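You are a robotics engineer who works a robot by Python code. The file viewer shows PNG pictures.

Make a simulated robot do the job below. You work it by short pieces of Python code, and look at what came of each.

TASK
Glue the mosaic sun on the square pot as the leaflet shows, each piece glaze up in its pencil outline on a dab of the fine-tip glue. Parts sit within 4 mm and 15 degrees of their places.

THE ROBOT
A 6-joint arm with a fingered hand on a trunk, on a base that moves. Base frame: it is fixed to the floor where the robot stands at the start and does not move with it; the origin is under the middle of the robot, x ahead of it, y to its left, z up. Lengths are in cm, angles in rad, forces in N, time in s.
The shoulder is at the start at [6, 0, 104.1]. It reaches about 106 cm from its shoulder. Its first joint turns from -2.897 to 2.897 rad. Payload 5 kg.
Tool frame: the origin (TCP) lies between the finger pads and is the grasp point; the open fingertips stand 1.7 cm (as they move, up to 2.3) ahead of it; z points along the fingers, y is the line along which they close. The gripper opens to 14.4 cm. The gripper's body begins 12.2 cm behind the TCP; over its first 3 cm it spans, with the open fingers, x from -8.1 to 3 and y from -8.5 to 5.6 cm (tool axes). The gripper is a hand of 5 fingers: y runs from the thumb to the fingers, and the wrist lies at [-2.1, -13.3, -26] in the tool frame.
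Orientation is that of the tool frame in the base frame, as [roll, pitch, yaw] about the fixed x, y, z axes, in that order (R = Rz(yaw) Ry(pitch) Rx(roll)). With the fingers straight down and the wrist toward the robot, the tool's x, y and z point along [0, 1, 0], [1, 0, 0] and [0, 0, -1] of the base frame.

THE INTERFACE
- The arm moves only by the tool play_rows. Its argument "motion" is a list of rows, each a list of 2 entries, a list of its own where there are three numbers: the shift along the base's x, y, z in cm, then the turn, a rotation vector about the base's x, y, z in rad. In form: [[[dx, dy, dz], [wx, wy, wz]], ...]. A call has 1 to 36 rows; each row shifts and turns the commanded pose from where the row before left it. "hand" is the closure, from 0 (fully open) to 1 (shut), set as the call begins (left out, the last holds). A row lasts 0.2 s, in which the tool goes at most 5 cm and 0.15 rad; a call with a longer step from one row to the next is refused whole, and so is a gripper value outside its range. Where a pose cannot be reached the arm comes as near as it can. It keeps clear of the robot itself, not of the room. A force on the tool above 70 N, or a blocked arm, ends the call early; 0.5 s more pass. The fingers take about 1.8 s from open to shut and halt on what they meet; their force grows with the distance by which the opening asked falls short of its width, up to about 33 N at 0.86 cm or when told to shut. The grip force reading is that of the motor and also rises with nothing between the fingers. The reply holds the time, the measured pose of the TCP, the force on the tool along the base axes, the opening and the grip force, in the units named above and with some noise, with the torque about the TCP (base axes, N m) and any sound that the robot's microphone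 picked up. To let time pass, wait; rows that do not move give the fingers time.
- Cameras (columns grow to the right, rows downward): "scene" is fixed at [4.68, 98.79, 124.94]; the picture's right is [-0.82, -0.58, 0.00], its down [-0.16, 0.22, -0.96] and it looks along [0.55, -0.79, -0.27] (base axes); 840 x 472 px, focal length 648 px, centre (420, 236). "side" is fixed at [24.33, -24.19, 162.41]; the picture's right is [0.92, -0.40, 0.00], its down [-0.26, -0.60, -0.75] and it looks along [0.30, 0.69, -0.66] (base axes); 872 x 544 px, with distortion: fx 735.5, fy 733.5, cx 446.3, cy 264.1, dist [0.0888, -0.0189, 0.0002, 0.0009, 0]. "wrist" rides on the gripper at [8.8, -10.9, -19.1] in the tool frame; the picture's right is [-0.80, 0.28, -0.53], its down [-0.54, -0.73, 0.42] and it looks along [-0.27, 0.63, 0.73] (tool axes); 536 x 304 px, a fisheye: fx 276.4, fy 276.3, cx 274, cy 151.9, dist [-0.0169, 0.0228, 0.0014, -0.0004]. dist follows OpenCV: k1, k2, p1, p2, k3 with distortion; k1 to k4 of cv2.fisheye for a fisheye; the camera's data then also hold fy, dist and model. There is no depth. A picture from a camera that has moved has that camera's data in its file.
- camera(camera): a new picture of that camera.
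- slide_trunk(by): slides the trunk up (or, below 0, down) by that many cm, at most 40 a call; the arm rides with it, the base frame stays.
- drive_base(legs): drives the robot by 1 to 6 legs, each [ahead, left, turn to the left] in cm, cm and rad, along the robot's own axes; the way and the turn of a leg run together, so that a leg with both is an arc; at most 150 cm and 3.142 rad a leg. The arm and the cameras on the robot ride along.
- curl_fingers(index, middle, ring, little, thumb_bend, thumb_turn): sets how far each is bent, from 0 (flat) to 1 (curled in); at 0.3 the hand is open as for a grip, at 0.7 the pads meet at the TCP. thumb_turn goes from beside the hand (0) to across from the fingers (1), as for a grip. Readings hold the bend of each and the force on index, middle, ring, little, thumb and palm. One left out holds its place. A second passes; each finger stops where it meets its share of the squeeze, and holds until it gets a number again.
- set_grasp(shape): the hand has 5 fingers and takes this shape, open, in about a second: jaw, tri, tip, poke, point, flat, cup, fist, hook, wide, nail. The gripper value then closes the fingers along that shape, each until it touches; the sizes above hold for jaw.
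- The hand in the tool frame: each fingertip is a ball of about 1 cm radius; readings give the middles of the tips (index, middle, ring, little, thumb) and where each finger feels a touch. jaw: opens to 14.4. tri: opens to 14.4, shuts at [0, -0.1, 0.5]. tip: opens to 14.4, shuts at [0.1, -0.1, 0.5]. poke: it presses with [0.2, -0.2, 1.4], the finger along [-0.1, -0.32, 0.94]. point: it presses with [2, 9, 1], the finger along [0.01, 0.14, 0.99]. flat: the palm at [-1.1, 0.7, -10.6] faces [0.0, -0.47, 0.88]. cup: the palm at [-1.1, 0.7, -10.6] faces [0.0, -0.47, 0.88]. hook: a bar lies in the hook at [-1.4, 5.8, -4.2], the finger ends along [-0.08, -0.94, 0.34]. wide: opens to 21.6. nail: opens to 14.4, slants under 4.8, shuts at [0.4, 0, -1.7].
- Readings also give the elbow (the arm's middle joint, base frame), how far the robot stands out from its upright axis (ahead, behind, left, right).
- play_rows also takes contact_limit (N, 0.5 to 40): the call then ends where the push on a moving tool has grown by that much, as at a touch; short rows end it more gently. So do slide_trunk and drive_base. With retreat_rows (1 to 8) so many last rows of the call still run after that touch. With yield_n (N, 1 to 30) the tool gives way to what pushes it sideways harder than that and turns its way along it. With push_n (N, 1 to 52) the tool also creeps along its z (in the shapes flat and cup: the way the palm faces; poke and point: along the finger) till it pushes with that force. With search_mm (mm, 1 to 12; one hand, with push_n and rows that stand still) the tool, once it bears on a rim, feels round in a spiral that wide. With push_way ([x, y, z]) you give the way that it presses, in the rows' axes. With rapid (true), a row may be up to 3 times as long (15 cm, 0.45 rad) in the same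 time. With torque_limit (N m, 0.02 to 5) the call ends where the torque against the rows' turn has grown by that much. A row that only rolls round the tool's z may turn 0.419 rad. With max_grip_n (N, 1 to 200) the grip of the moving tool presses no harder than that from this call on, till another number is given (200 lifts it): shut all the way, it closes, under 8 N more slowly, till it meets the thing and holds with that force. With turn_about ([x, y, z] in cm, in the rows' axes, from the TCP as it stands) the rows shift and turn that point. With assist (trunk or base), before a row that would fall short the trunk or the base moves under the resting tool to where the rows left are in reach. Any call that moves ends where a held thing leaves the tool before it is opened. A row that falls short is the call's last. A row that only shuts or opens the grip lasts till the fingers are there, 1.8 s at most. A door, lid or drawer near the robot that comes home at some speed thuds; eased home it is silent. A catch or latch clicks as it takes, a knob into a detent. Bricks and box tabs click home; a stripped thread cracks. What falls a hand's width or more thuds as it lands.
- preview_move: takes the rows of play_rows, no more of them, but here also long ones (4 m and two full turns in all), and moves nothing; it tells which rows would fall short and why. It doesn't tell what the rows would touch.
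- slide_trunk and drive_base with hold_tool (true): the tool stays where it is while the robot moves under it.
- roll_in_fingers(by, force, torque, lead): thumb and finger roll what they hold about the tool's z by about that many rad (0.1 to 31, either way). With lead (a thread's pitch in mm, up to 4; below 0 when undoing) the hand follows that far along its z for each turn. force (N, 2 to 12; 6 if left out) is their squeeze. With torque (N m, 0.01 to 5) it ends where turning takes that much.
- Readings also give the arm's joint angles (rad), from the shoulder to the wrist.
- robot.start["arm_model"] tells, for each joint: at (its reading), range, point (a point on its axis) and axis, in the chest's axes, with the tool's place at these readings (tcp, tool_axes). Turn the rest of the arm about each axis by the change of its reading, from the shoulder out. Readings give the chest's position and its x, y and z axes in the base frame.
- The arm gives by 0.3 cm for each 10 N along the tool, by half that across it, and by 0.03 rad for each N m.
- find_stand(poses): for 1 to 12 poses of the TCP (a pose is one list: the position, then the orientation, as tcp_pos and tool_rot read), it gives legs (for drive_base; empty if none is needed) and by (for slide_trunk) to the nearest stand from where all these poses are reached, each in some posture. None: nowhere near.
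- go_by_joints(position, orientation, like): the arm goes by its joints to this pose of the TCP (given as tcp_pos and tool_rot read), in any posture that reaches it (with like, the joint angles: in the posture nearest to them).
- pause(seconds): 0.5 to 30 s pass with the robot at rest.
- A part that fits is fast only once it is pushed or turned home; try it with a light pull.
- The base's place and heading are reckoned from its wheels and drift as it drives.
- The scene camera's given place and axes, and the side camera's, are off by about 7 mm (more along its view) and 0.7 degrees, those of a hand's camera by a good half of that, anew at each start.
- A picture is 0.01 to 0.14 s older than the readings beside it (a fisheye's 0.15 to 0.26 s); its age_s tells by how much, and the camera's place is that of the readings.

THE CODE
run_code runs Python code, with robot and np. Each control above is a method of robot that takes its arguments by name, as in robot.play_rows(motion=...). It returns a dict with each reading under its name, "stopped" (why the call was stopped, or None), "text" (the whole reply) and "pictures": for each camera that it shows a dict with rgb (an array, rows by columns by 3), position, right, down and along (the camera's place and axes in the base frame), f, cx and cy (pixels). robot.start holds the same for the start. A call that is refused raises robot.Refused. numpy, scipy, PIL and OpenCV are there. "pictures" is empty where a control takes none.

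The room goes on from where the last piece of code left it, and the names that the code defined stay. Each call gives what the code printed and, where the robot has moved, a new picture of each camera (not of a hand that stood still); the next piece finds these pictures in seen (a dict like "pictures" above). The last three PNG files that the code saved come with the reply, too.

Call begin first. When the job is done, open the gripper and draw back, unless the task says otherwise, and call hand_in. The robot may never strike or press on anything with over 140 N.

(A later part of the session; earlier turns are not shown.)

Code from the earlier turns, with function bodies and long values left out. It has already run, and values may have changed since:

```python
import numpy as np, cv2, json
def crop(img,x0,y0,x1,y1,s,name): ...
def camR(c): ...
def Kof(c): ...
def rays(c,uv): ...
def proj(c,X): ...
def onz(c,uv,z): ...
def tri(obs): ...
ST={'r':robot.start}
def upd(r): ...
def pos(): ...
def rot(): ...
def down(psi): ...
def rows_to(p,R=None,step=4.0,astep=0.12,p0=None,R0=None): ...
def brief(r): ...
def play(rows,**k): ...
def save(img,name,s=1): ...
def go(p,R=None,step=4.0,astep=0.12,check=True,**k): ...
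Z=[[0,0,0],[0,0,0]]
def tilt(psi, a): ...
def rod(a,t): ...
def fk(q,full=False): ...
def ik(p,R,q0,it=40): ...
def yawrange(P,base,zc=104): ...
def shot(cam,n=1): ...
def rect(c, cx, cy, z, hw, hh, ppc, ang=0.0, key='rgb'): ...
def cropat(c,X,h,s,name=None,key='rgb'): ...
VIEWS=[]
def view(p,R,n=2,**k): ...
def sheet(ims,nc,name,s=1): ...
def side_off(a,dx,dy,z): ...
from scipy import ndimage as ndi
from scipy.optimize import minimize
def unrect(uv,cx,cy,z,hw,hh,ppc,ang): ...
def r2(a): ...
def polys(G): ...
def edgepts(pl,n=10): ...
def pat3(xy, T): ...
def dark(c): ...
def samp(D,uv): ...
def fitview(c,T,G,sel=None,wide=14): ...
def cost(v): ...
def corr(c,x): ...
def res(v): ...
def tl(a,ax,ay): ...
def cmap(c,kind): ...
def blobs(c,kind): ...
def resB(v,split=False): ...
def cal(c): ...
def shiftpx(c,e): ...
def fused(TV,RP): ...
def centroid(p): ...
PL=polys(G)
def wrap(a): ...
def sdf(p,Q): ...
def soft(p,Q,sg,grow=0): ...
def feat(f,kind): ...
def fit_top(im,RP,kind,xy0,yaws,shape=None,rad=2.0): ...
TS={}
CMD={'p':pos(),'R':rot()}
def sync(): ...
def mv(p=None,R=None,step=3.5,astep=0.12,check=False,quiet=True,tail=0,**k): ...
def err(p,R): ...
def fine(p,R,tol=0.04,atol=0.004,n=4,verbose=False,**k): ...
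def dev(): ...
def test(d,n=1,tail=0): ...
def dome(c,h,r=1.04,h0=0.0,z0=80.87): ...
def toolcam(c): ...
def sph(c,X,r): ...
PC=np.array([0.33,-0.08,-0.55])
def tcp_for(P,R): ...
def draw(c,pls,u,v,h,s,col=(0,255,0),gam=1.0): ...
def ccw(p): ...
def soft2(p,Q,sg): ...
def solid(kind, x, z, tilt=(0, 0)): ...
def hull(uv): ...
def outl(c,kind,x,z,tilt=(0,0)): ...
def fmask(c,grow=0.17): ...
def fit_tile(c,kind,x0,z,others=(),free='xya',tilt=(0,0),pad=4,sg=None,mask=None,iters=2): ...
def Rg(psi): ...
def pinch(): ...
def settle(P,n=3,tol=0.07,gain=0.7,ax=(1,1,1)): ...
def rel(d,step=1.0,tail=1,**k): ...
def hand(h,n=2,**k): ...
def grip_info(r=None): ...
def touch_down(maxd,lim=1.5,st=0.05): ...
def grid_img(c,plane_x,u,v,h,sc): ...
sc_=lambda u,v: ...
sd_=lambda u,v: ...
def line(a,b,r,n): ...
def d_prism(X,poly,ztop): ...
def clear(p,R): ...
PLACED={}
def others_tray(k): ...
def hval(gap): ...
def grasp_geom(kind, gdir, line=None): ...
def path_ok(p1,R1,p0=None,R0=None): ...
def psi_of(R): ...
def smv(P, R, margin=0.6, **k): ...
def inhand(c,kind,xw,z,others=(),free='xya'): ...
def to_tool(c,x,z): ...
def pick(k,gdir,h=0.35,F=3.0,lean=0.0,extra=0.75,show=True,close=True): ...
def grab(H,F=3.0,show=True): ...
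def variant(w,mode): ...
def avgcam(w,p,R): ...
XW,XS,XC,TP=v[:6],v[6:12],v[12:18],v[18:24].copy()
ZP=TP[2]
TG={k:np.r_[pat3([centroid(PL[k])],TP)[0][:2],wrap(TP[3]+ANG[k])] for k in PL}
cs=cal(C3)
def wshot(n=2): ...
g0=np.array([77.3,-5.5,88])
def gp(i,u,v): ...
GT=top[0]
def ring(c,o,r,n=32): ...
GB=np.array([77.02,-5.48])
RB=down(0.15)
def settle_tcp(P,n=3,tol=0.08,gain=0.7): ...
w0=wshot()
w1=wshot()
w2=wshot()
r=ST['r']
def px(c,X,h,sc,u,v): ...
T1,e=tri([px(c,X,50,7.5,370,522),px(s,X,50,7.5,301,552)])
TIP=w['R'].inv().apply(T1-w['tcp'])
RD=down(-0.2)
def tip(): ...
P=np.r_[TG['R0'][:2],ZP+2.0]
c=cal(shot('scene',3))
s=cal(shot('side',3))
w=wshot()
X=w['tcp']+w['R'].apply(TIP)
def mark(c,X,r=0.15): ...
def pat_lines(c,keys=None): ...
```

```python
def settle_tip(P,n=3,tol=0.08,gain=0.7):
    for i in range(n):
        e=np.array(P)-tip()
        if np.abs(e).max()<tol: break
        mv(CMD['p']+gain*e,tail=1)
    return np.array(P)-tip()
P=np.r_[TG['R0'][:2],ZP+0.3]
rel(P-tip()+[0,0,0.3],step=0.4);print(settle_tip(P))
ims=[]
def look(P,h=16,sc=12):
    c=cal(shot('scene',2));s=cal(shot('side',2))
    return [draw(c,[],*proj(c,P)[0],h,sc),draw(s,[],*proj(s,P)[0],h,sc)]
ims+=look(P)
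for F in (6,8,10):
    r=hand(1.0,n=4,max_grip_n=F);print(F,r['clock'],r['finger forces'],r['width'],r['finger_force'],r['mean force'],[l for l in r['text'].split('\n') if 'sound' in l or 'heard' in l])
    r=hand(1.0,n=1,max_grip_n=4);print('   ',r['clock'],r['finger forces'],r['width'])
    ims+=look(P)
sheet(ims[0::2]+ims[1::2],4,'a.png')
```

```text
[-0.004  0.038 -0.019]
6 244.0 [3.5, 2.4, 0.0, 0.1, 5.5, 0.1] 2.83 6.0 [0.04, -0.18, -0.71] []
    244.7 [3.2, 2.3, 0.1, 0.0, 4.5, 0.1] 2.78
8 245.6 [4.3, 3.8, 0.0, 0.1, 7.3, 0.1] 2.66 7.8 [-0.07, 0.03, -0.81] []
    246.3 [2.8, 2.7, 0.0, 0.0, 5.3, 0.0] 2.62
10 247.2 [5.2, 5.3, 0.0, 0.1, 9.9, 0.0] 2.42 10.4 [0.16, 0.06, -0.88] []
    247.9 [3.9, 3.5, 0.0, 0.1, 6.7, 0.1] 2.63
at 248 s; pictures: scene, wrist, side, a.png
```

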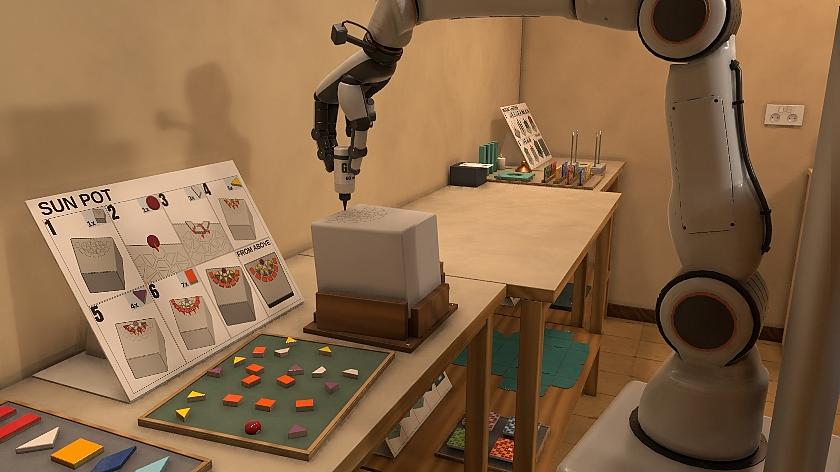

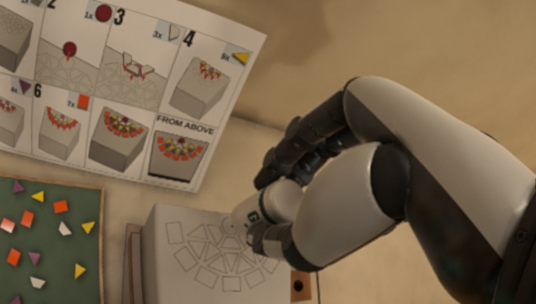

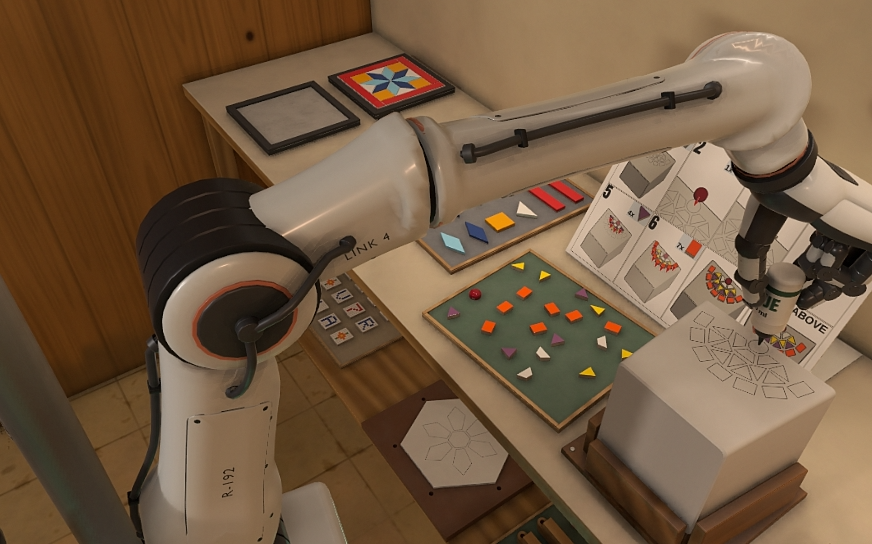

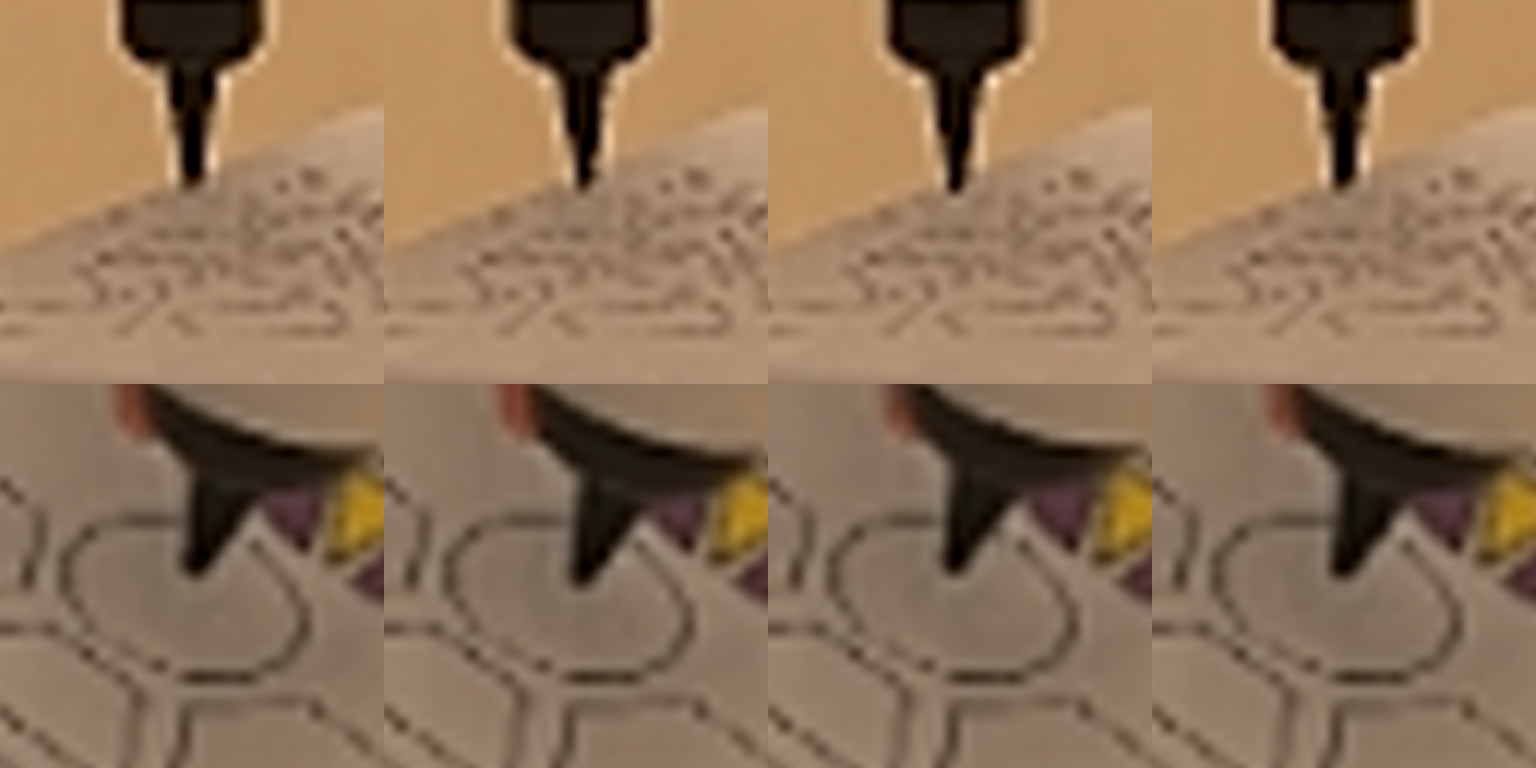

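```python
ims=[]
def squeeze(F,n=4):
    r=hand(1.0,n=n,max_grip_n=F);print(F,r['clock'],r['finger forces'],r['width'],r['finger_force'],r['mean force'],[l for l in r['text'].split('\n') if 'sound' in l or 'heard' in l])
    r=hand(1.0,n=2,max_grip_n=4);print('   ',r['clock'],r['finger forces'],r['width'])
for F in (12,14):
    squeeze(F);ims+=look(P)
sheet(ims[0::2]+ims[1::2],2,'a.png')
```

```text
12 248.8 [6.4, 6.0, 0.1, 0.0, 11.5, 0.0] 2.45 12.1 [0.36, 0.06, -0.56] []
    249.7 [3.2, 3.1, 0.0, 0.0, 5.9, 0.1] 2.59
14 250.6 [7.3, 7.5, 0.0, 0.0, 13.8, 0.1] 2.59 14.4 [-0.17, 0.11, -0.68] []
    251.5 [3.7, 3.4, 0.1, 0.0, 6.0, 0.1] 2.51
at 251 s; pictures: scene, wrist, side, a.png
```

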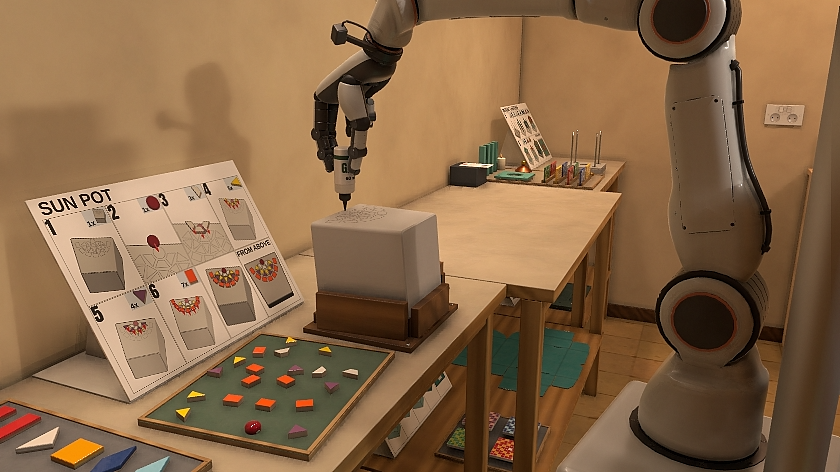

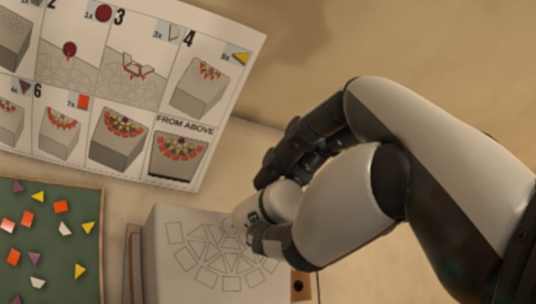

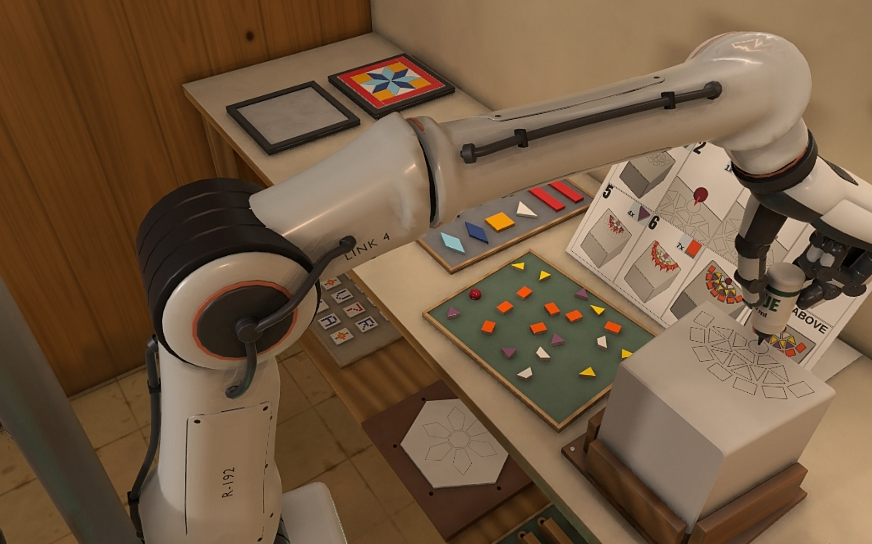

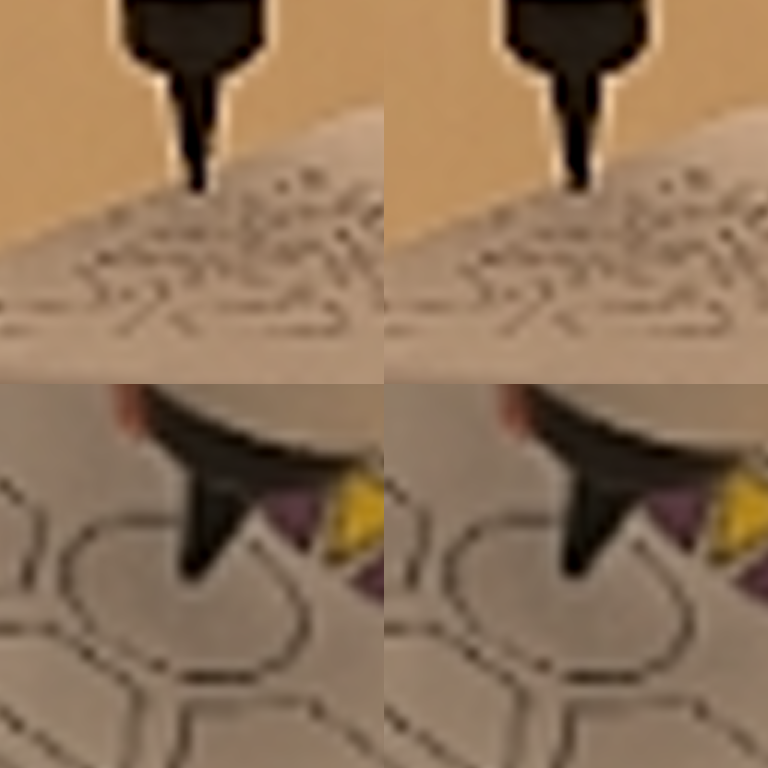

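```python
r=touch_down(0.7,lim=1.5,st=0.04);print(r['stopped'],tip(),r['force'])
r=upd(robot.pause(seconds=1.0));print(r['mean force'],tip(),r['finger forces'])
ims=look(P)
rel([0,0,0.8],step=0.3);print(tip())
ims+=look(P)
sheet(ims[0::2]+ims[1::2],2,'a.png')
```

```text
stopped in row 15: the force on the tool changed by as much as was asked; the commanded pose now lies on the row's line, as far along as the tool got [80.159 15.145 98.764] [-0.1, 0.2, 0.3]
[0.1, 0.15, -0.09] [80.193 15.139 98.764] [3.5, 3.1, 0.1, 0.1, 5.2, 0.1]
[80.152 14.989 99.614]
at 257 s; pictures: scene, wrist, side, a.png
```

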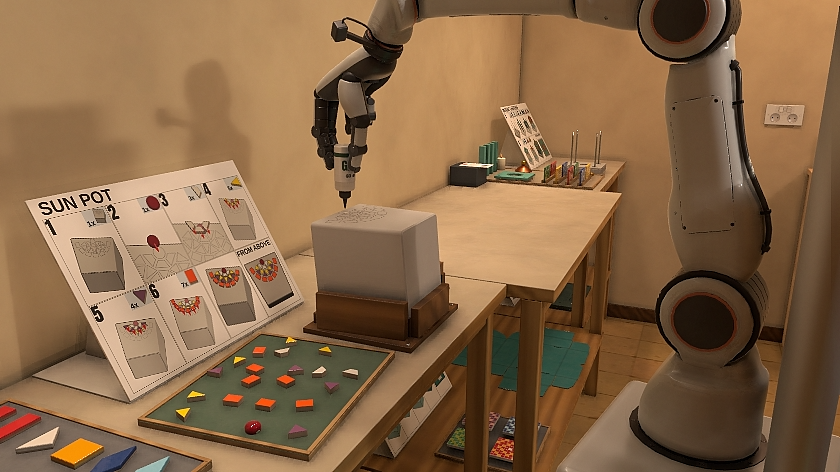

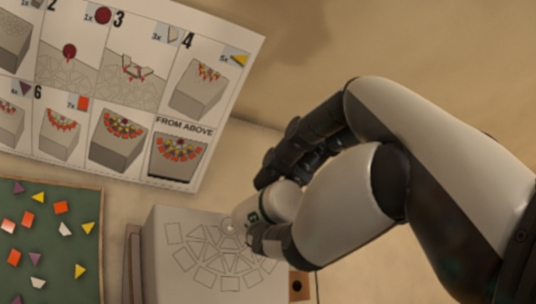

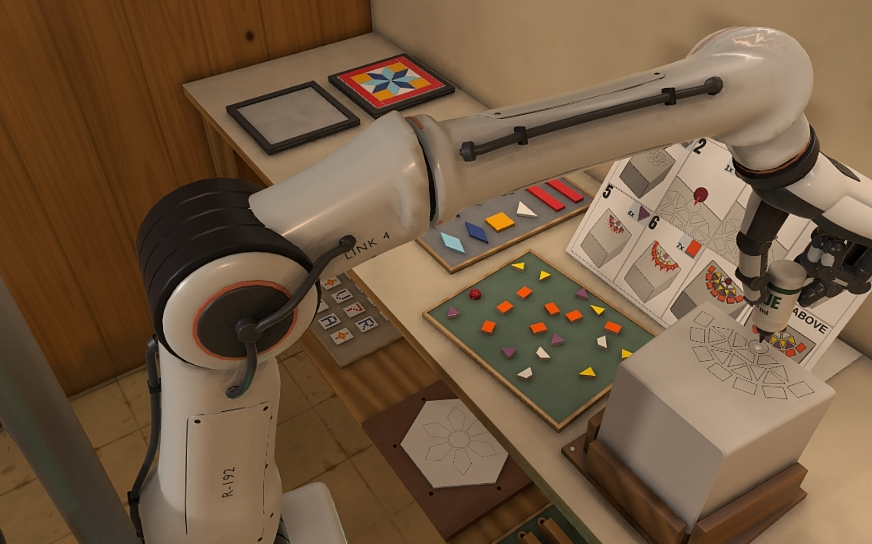

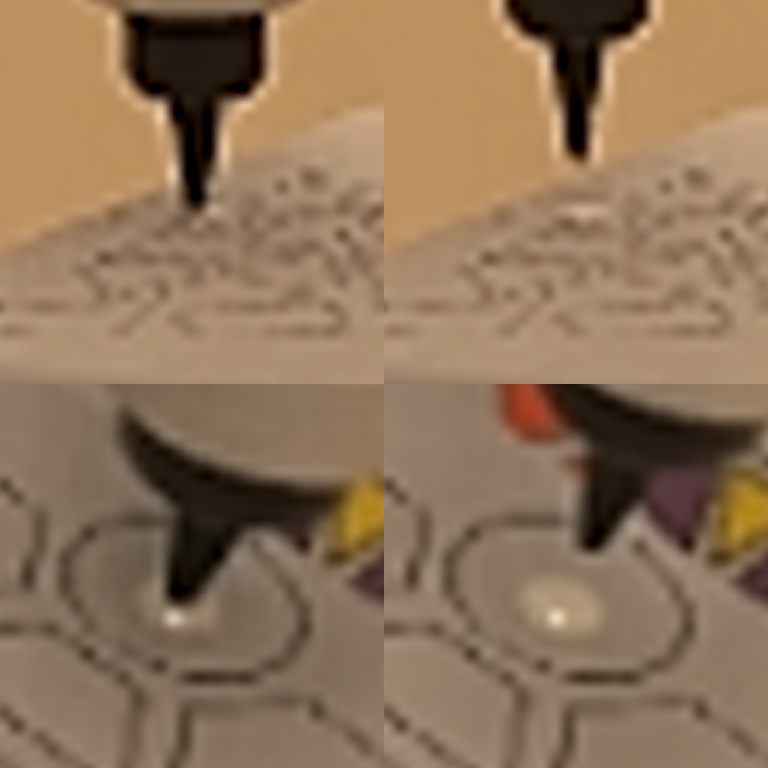

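```python
DAB={'R0':255.0}
def desc(dz,lim,st):
    n=int(np.ceil(dz/st));return touch_down(n*(dz/n)-1e-6,lim,dz/n)
def put_bottle(capxy=None):
    cap=np.array([TIP[0]*0.75,TIP[1]*0.75,6.5]) if capxy is None else np.r_[capxy,6.5]
    capw=lambda:pos()+rot().apply(cap)
    z=max(CMD['p'][2],110.5)
    if CMD['p'][2]<z-0.1: mv([CMD['p'][0],CMD['p'][1],z],step=1.5)
    mv(np.r_[GB-RB.apply(cap)[:2],z],RB,step=3.5,check=True)
    mv(np.r_[CMD['p'][:2],95.0],step=2.5,tail=1)
    es=[GB-capw()[:2]];w=wshot(1);es.append(GB-(w['tcp']+w['R'].apply(cap))[:2])
    rel(np.r_[np.mean(es,0)*0.8,-2.2],step=0.7)
    w=wshot(1);e=GB-(w['tcp']+w['R'].apply(cap))[:2];print('cap err',e)
    if np.abs(e).max()>0.06: rel(np.r_[e*0.8,0])
    for i in range(6):
        r=desc(pos()[2]-89.7,2.5,0.25);z=pos()[2];print('  in to',z,r['force'],r['ft_torque'],bool(r['stopped']))
        if z<90.6: break
        rel([0,0,0.4]);rel([[0.12,0,0],[-0.24,0,0],[0.12,0.12,0],[0,-0.24,0],[0.15,0.27,0],[0,0,0]][i])
    else: raise RuntimeError('bottle does not go in')
    r=hand(0.62,n=3);print('  open',r['width'],r['finger forces'])
    rel([0,0,6],step=1.5,tail=0)
put_bottle()
w=wshot(1);save(draw(w,[ring(w,GT-[0,0,.1],1.75),ring(w,np.r_[GT[:2],85.3],1.7)],*proj(w,g0)[0],65,5.5),'a.png');print(ST['r']['clock'])
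```

```text
cap err [-0.109  0.306]
  in to 90.13 [1.6, 0.2, -0.2] [0.01, -0.08, 0.02] True
  open 5.23 [0.0, 0.0, 0.0, 0.0, 0.0, 0.0]
271.0
at 271 s; pictures: scene, wrist, side, a.png
```

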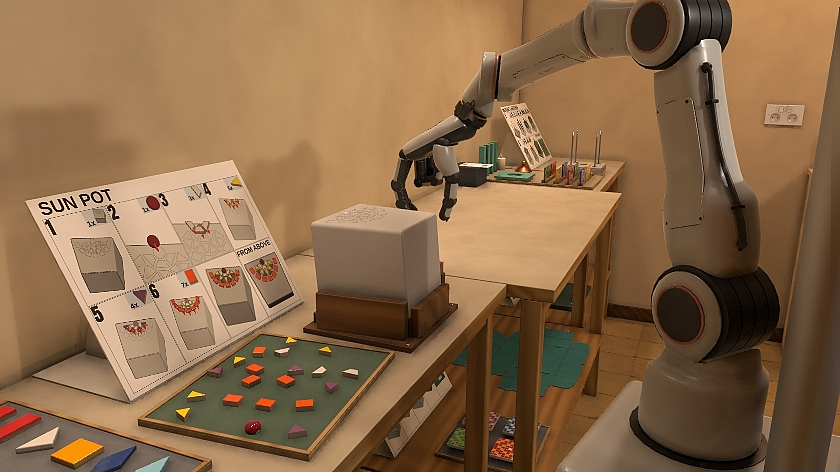

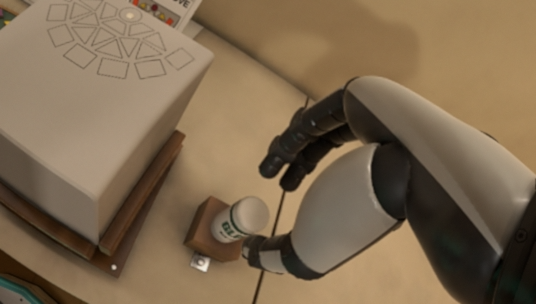

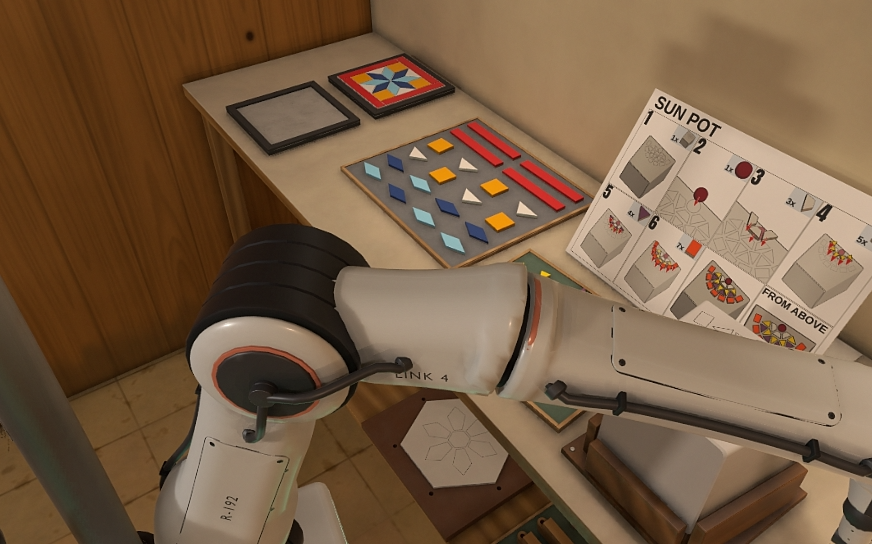

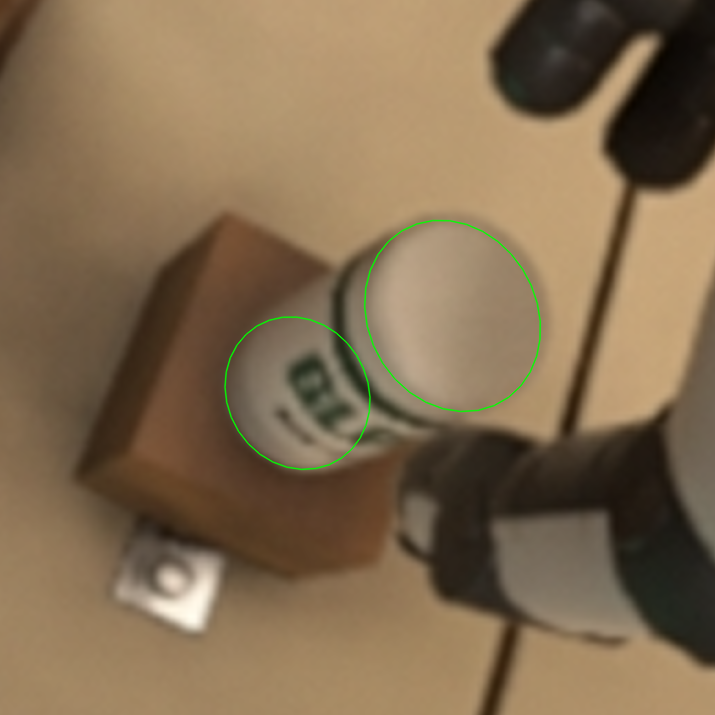

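```python
def placed_list(near=None,rad=4.5): return [(k[0],x,ZP) for k,x in PLACED.items() if near is None or np.linalg.norm(x[:2]-near[:2])<rad]
def shiftcam(c,d):
    e=dict(c);e['position']=c['position']+d
    if 'tcp' in c: e['tcp']=c['tcp']+d
    return e
def vis_outline(c,extra=()):
    m=fmask(c,0.3)
    for kind,x,z in list(placed_list())+list(extra):
        mm=np.zeros_like(m);cv2.fillPoly(mm,[(outl(c,kind,x,z)[-1]*16).astype(np.int32)],1,cv2.LINE_8,4);m|=cv2.dilate(mm,np.ones((7,7),np.uint8))
    pl={k:p for k,p in PL.items() if k not in PLACED}
    if not pl: return np.zeros((0,3))
    X=pat3(edgepts(pl,12),TP);uv=proj(c,X).round().astype(int);H_,W_=m.shape
    ok=(uv[:,0]>2)&(uv[:,0]<W_-3)&(uv[:,1]>2)&(uv[:,1]<H_-3);ok[ok]=m[uv[ok,1],uv[ok,0]]==0
    return X[ok]
def refine(c,extra=(),verbose=True):
    # correct the camera's place from the pencil lines and the pieces already set
    X=vis_outline(c,extra);ds=[];ws=[]
    if len(X)>=45:
        D=dark(c);D1=ndi.gaussian_filter(D,0.9);D2=ndi.gaussian_filter(D,0.5);g=np.arange(-0.24,0.25,0.06)
        best=max((samp(D1,proj(c,X-[a,b,0])).mean(),a,b) for a in g for b in g)
        s=minimize(lambda d:-100*samp(D2,proj(c,X-[d[0],d[1],0])).mean(),best[1:],method='Nelder-Mead',options=dict(xatol=0.003,initial_simplex=np.array(best[1:])+np.array([[0,0],[.04,0],[0,.04]])))
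        if -s.fun>5: ds.append(s.x);ws.append(len(X)/30)
    if len(X)<200:
        m=fmask(c,0.2)
        for kind,x,z in extra:
            mm=np.zeros_like(m);cv2.fillPoly(mm,[(outl(c,kind,x,z)[-1]*16).astype(np.int32)],1,cv2.LINE_8,4);m|=cv2.dilate(mm,np.ones((5,5),np.uint8))
        for k,x in PLACED.items():
            if k[0] not in 'OY': continue
            uv=outl(c,k[0],x,ZP)[0].round().astype(int)
            if uv.min()<3 or uv[:,1].max()>300 or m[uv[:,1],uv[:,0]].any(): continue
            f=fit_tile(c,k[0],x,ZP,[o for o in placed_list(x,3.4) if o[1] is not x],free='xy',mask=m,pad=3,iters=1)
            if f and np.linalg.norm(x[:2]-f[0][:2])<0.3: ds.append(x[:2]-f[0][:2]);ws.append(0.7)
    d=np.average(ds+[np.zeros(2)],0,ws+[0.3])
    if verbose: print('  refine',len(X),len(ds),d.round(2),np.std(ds,0).round(2) if len(ds)>1 else '')
    return shiftcam(c,np.r_[d,0])
def touches(n=4):
    T=[]
    for i in range(n):
        r=upd(robot.play_rows(motion=[Z])) if i else ST['r']
        if 'touch' in r and r['touch'][0] is not None and r['touch'][4] is not None: T.append([r['touch'][0],r['touch'][4]])
    return np.mean(T,0) if T else None
def to_tray():
    mv(np.r_[CMD['p'][:2],max(CMD['p'][2],103.5)],step=2.5)
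    smv([66,36,104],Rg(0.2),step=4.5)
mv(np.r_[CMD['p'][:2],104],step=3)
upd(robot.set_grasp(shape='nail'))
mv([66,36,104],Rg(0.2),step=4.5,check=True,hand=0.85)
TS['Ra'][2]=0.3
H=pick('Ra',0.0,h=0.25,F=4,extra=1.0)
T=touches();print(T,ST['r']['clock'])
```

```text
Ra psi 17 hover fit [-0.13 -0.12  0.  ] 0.34 w 2.15
  low fit [-0.03 -0.05  0.  ] 0.42 grasp pt off [-0.03 -0.1   0.02] h 0.28 ff [0.0, 0.0, 0.1, 0.0, 0.0, 0.0]
 t 284.4 pinch [62.5  52.47 81.16] w 1.05 ff 4.0 3.9 tips [0.38, 1.61, -1.5] [0.34, -1.79, -1.71] touch [[0.19, 0.88, -0.68], [0.31, -1.15, -0.73]] F [0.14, 0.09, 0.13] None
  closed fit [-0.03 -0.    0.  ] 0.32 tool (array([ 0.281, -0.203, -0.24 ]), np.float64(-0.005355632112209019))
 t 285.9 pinch [62.36 52.45 83.76] w 1.04 ff 4.1 3.8 tips [0.38, 1.61, -1.5] [0.37, -1.77, -1.69] touch [[0.25, 0.79, -0.69], [0.27, -1.16, -0.71]] F [-0.23, -0.49, 0.32] None
  lifted fit 0.37 tool (array([ 0.253, -0.32 , -0.243]), np.float64(-0.005355632112209019))
[[ 0.215  0.863 -0.698]
 [ 0.295 -1.12  -0.7  ]] 286.8
at 287 s; pictures: scene, wrist, side, pick.png
```

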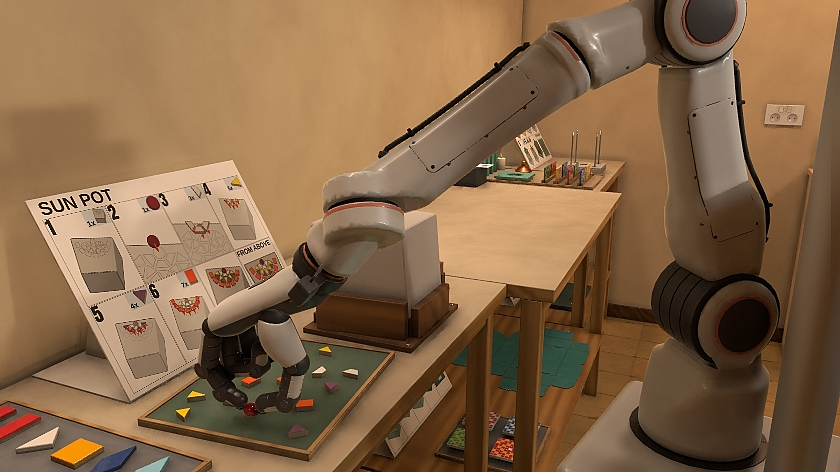

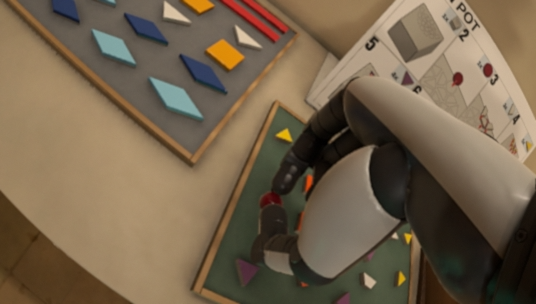

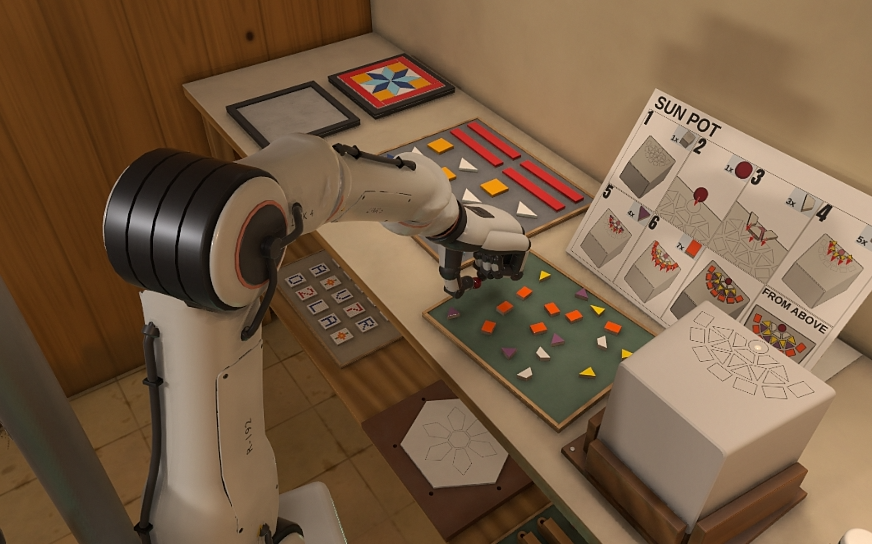

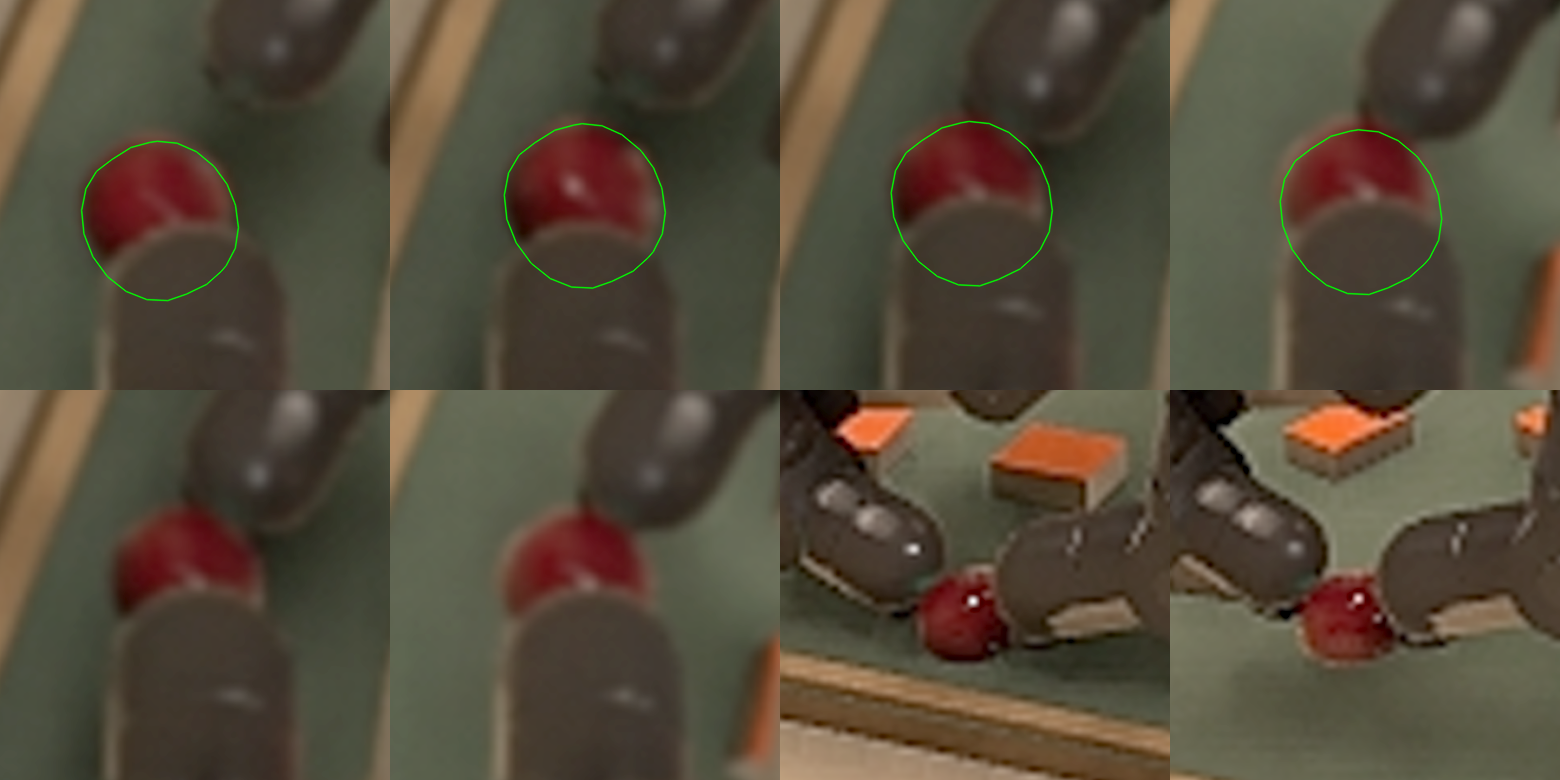

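```python
H['t']=np.array([0.28,-0.13,-0.24]);H['a']=0.0
def carry(H,key,psi,gap=0.6):
    R=Rg(psi);P0=CMD['p']+CMD['R'].apply(PC)
    if P0[2]<ZP+1:
        # leave the tray: out of the leaflet's and the pot's way, then up
        Pm=np.array([min(P0[0],72),np.clip(P0[1],36,50),ZP+4.0]);smv(np.r_[P0[:2],P0[2]+2],CMD['R'],step=2)
        a=psi_of(CMD['R']);smv(Pm,Rg(np.clip(a,-1.2,1.2)),step=4,astep=0.14)
    tgt=np.r_[TG[key][:2],ZP]-R.apply(H['t'])+R.apply(PC)
    smv(np.r_[tgt[:2],ZP+4.0],R,step=4,astep=0.14)
    mv(tcp_for(tgt+[0,0,gap+0.7],R),step=1.0,tail=1)
def held(c,H):
    X=c['tcp']+c['R'].apply(H['t']);return np.array([X[0],X[1],wrap(psi_of(c['R'])+H['a'])]),X[2]
def measure(H,key,verbose=True):
    w=wshot(2);x,z=held(w,H);w=refine(w,[(H['kind'],x,z)],verbose);x,z=held(w,H)
    e=TG[key]-x;e[2]=wrap(e[2]);
    if verbose: print('  err',e.round(2),'gap',round(z-ZP,2),'t',ST['r']['clock'])
    return w,x,z,e
def show(w,H,x,z,key,h=40,sc=6):
    return draw(w,outl(w,H['kind'],x,z)+pat_lines(w,[k for k in PL if k not in PLACED]),272,203,h,sc,gam=0.8)
carry(H,'R0',-0.1)
w,x,z,e=measure(H,'R0');rel([e[0],e[1],ZP+0.55-z],step=0.4)
w,x,z,e=measure(H,'R0')
s=cal(shot('side',2));c=cal(shot('scene',2))
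sheet([show(w,H,x,z,'R0'),draw(s,outl(s,'R',x,z),*proj(s,np.r_[x[:2],z])[0],30,8),draw(c,outl(c,'R',x,z),*proj(c,np.r_[x[:2],z])[0],30,8)],3,'a.png')
```

```text
refine 396 1 [ 0.11 -0.08] 
  err [-0.29  0.43 -2.84] gap 1.42 t 293.2
  refine 316 1 [ 0.08 -0.19] 
  err [ 0.07  0.13 -2.84] gap 0.33 t 294.0
at 294 s; pictures: scene, wrist, side, a.png
```

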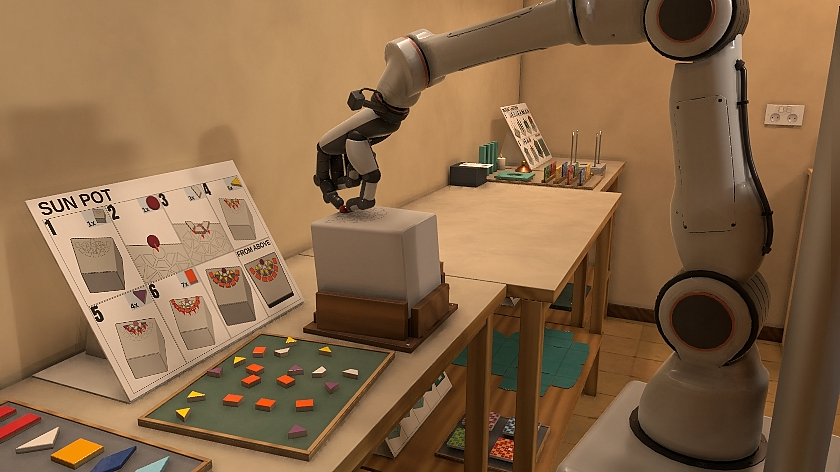

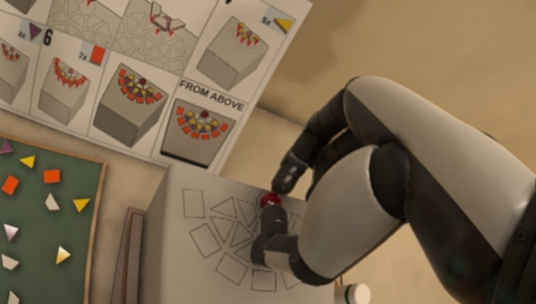

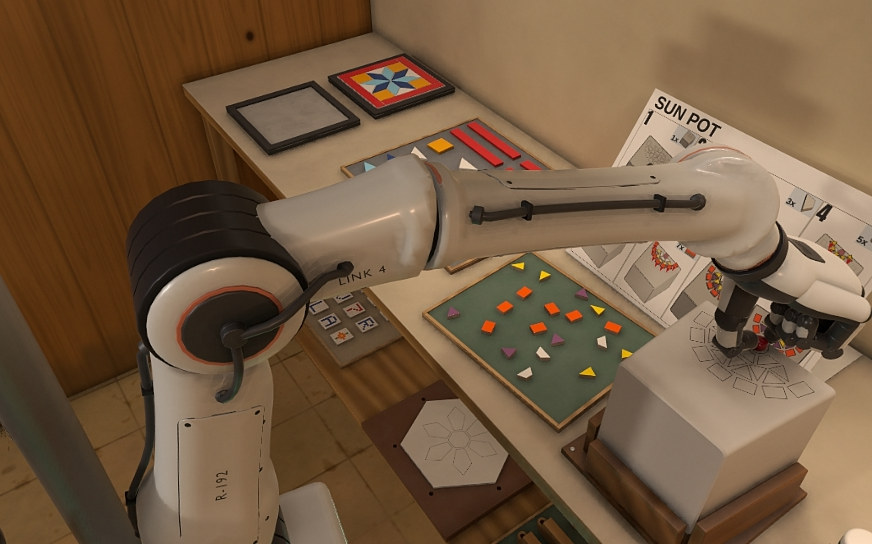

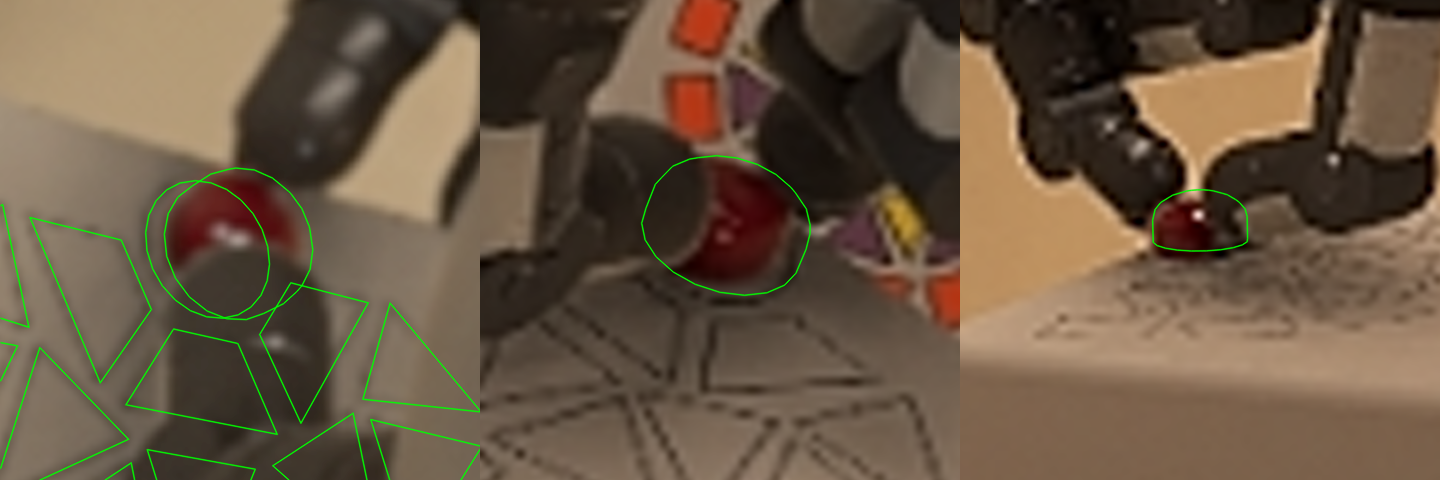

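```python
def refine3(c,extra=(),dof=3):
    X=vis_outline(c,extra);D=dark(c);D2=ndi.gaussian_filter(D,0.5)
    def f(d):
        e=shiftcam(c,d[:3]);return -100*samp(D2,proj(e,X)).mean()
    s=minimize(f,np.zeros(3),method='Powell',options=dict(xtol=1e-3,ftol=1e-6));s=minimize(f,s.x,method='Nelder-Mead',options=dict(xatol=0.002,fatol=1e-5,initial_simplex=s.x+np.array([[0,0,0],[.04,0,0],[0,.04,0],[-0.06,0.05,.1]])))
    return s.x,s.fun
print(refine3(w,[('R',x,z)]),pinch(),CMD['p']+CMD['R'].apply(PC),w['tcp']+w['R'].apply(PC))
for i in range(8,16):
    cc=cal(avgcam(VIEWS[i],VIEWS[i]['tcp'],VIEWS[i]['R']));cc['tips']=w['tips'];c2=refine(cc,verbose=False);print(i,(c2['position']-cc['position']+refine3(c2)[0]).round(2))
D=ndi.gaussian_filter(dark(cs),0.4);uv=proj(cs,pat3(edgepts(PL),TP))
print(sorted([(round(float(samp(D,uv+[a,b]).mean()),4),round(a,1),round(b,1)) for a in np.arange(-2,2.1,.2) for b in np.arange(-2,2.1,.2)])[-4:])
```

```text
(array([-0.049,  0.045,  0.148]), np.float64(-13.313352584838867)) [80.135 15.22  99.626] [79.981 15.567 99.68 ] [80.198 15.008 99.579]
8 [ 0.04 -0.03 -0.09]
9 [-0.04 -0.01  0.03]
10 [-0.03  0.03  0.01]
11 [ 0.07 -0.    0.03]
12 [ 0.07 -0.05  0.06]
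13 [-0.06  0.01 -0.01]
14 [-0.02  0.05  0.06]
15 [ 0.12 -0.04 -0.08]
[(0.0647, np.float64(-0.4), np.float64(0.6)), (0.0662, np.float64(-0.6), np.float64(0.4)), (0.0666, np.float64(-0.2), np.float64(0.4)), (0.0675, np.float64(-0.4), np.float64(0.4))]
at 294 s; pictures: none, as the robot has not moved
```

```python
_refine2=refine
def refine(c,extra=(),verbose=True):
    c2=_refine2(c,extra,False);X=vis_outline(c2,extra)
    if len(X)>=150:
        D2=ndi.gaussian_filter(dark(c),0.5);d0=c2['position']-c['position'];k=40/len(X)
        f=lambda d:-100*samp(D2,proj(shiftcam(c,d),X)).mean()+k*(d[2]/0.1)**2*0.05
        s=minimize(f,d0,method='Nelder-Mead',options=dict(xatol=0.003,fatol=1e-4,initial_simplex=d0+np.array([[0,0,0],[.04,0,0],[0,.04,0],list((c['position']-X.mean(0))/20*0.1)])))
        if abs(s.x[2])<0.3: c2=shiftcam(c,s.x)
    if verbose: print('  refine',len(X),(c2['position']-c['position']).round(2))
    return c2
def scene_pot(n=2): return shiftpx(cal(shot('scene',n)),(0.4,-0.45))
rel([0.1,0.09,-0.2]);w,x,z,e=measure(H,'R0')
if np.abs(e[:2]).max()>0.08: rel(np.r_[e[:2]*0.8,0]);w,x,z,e=measure(H,'R0')
r=touch_down(0.7,lim=1.5,st=0.04);grip_info();w,x,z,e=measure(H,'R0')
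r=rel([0,0,-0.1],tail=6);grip_info();w1,x1,z1,e=measure(H,'R0');print(ST['r']['text'])
rel([0,0,0.05]);hand(0.87);grip_info()
rel([0,0,2.5],step=0.6)
w2=refine(wshot(2),[('R',TG['R0'],ZP)]);s=cal(shot('side',2));c=scene_pot()
print([ (fit_tile(q,'R',TG['R0'],ZP)[0][:2]-TG['R0'][:2]).round(2) for q in(w2,s,c)])
sheet([draw(q,outl(q,'R',TG['R0'],ZP),*proj(q,np.r_[TG['R0'][:2],ZP])[0],30,8) for q in(w2,s,c)],3,'a.png')
```

```text
refine 305 [ 0.02 -0.07  0.09]
  err [ 0.08 -0.05 -2.84] gap 0.23 t 294.5
 t 295.8 pinch [80.27 15.31 99.44] w 1.08 ff 4.3 4.5 tips [0.38, 1.49, -1.48] [0.25, -1.87, -1.76] touch [[0.2, 0.96, -0.67], [0.17, -1.05, -0.66]] F [-0.4, 0.5, 0.5] stopped in row 4: the force on the tool changed by as much as was asked; the commanded pose now lies on the row's line, as far along as the tool got
  refine 298 [-0.02  0.02  0.01]
  err [ 0.09 -0.14 -2.84] gap 0.14 t 295.8
 t 297.2 pinch [80.18 15.21 99.25] w 1.1 ff 4.6 4.6 tips [0.38, 1.49, -1.48] [0.4, -1.84, -1.77] touch [[0.28, 0.91, -0.64], [0.27, -1.11, -0.68]] F [-0.17, -0.35, 0.9] None
  refine 296 [-0.01  0.08  0.04]
  err [ 0.08 -0.11 -2.84] gap 0.07 t 297.2
clock: 297.2
tcp_pos: [80.24, 14.87, 98.7]
tool_rot: [3.112, 0.002, 1.477]
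force: [-0.1, -0.7, 0.9]
mean force: [-0.17, -0.35, 0.9]
ft_torque: [0.0, 0.01, -0.03]
width: 1.1
finger_force: 3.8
shape: nail
bend: [0.73, 0.98, 1.0, 1.0, 0.51, 1.0]
finger forces: [4.6, 0.1, 0.1, 0.0, 4.6, 0.1]
fingertips: [[0.38, 1.49, -1.48], [-1.19, -0.49, -7.91], [-3.48, -0.69, -8.91], [-5.14, -0.86, -9.74], [0.4, -1.84, -1.77]]
touch: [[0.28, 0.91, -0.64], -, -, -, [0.27, -1.11, -0.68]]
joint angles: [0.005, 0.059, 0.0, 1.745, -0.295, 0.771, -0.058]
elbow: [25.21, 14.3, 130.11]
joints allow a turn about the tool's z of: [2.094, -1.92]
trunk travel left (down, up): [-36.0, 23.0]
robot x, y, heading: [13.08, 14.18, -0.006]
stands out: [74.7, 31.9, 31.9, 31.9]
chest position: [13.13, 14.41, 95.01]
chest axes: [[1.0, 0.0004, -0.0009], [-0.0004, 1.0, -0.0004], [0.0009, 0.0004, 1.0]]
 t 299.2 pinch [80.19 15.22 99.22] w 1.92 ff 0.0 0.1 tips [0.29, 2.09, -1.49] [0.38, -2.05, -1.85] touch None F [0.06, 0.08, 0.46] None
  refine 365 [ 0.08  0.01 -0.12]
[array([-0.05, -0.02]), array([-0.03,  0.28]), array([0.01, 0.11])]
at 301 s; pictures: scene, wrist, side, a.png
```

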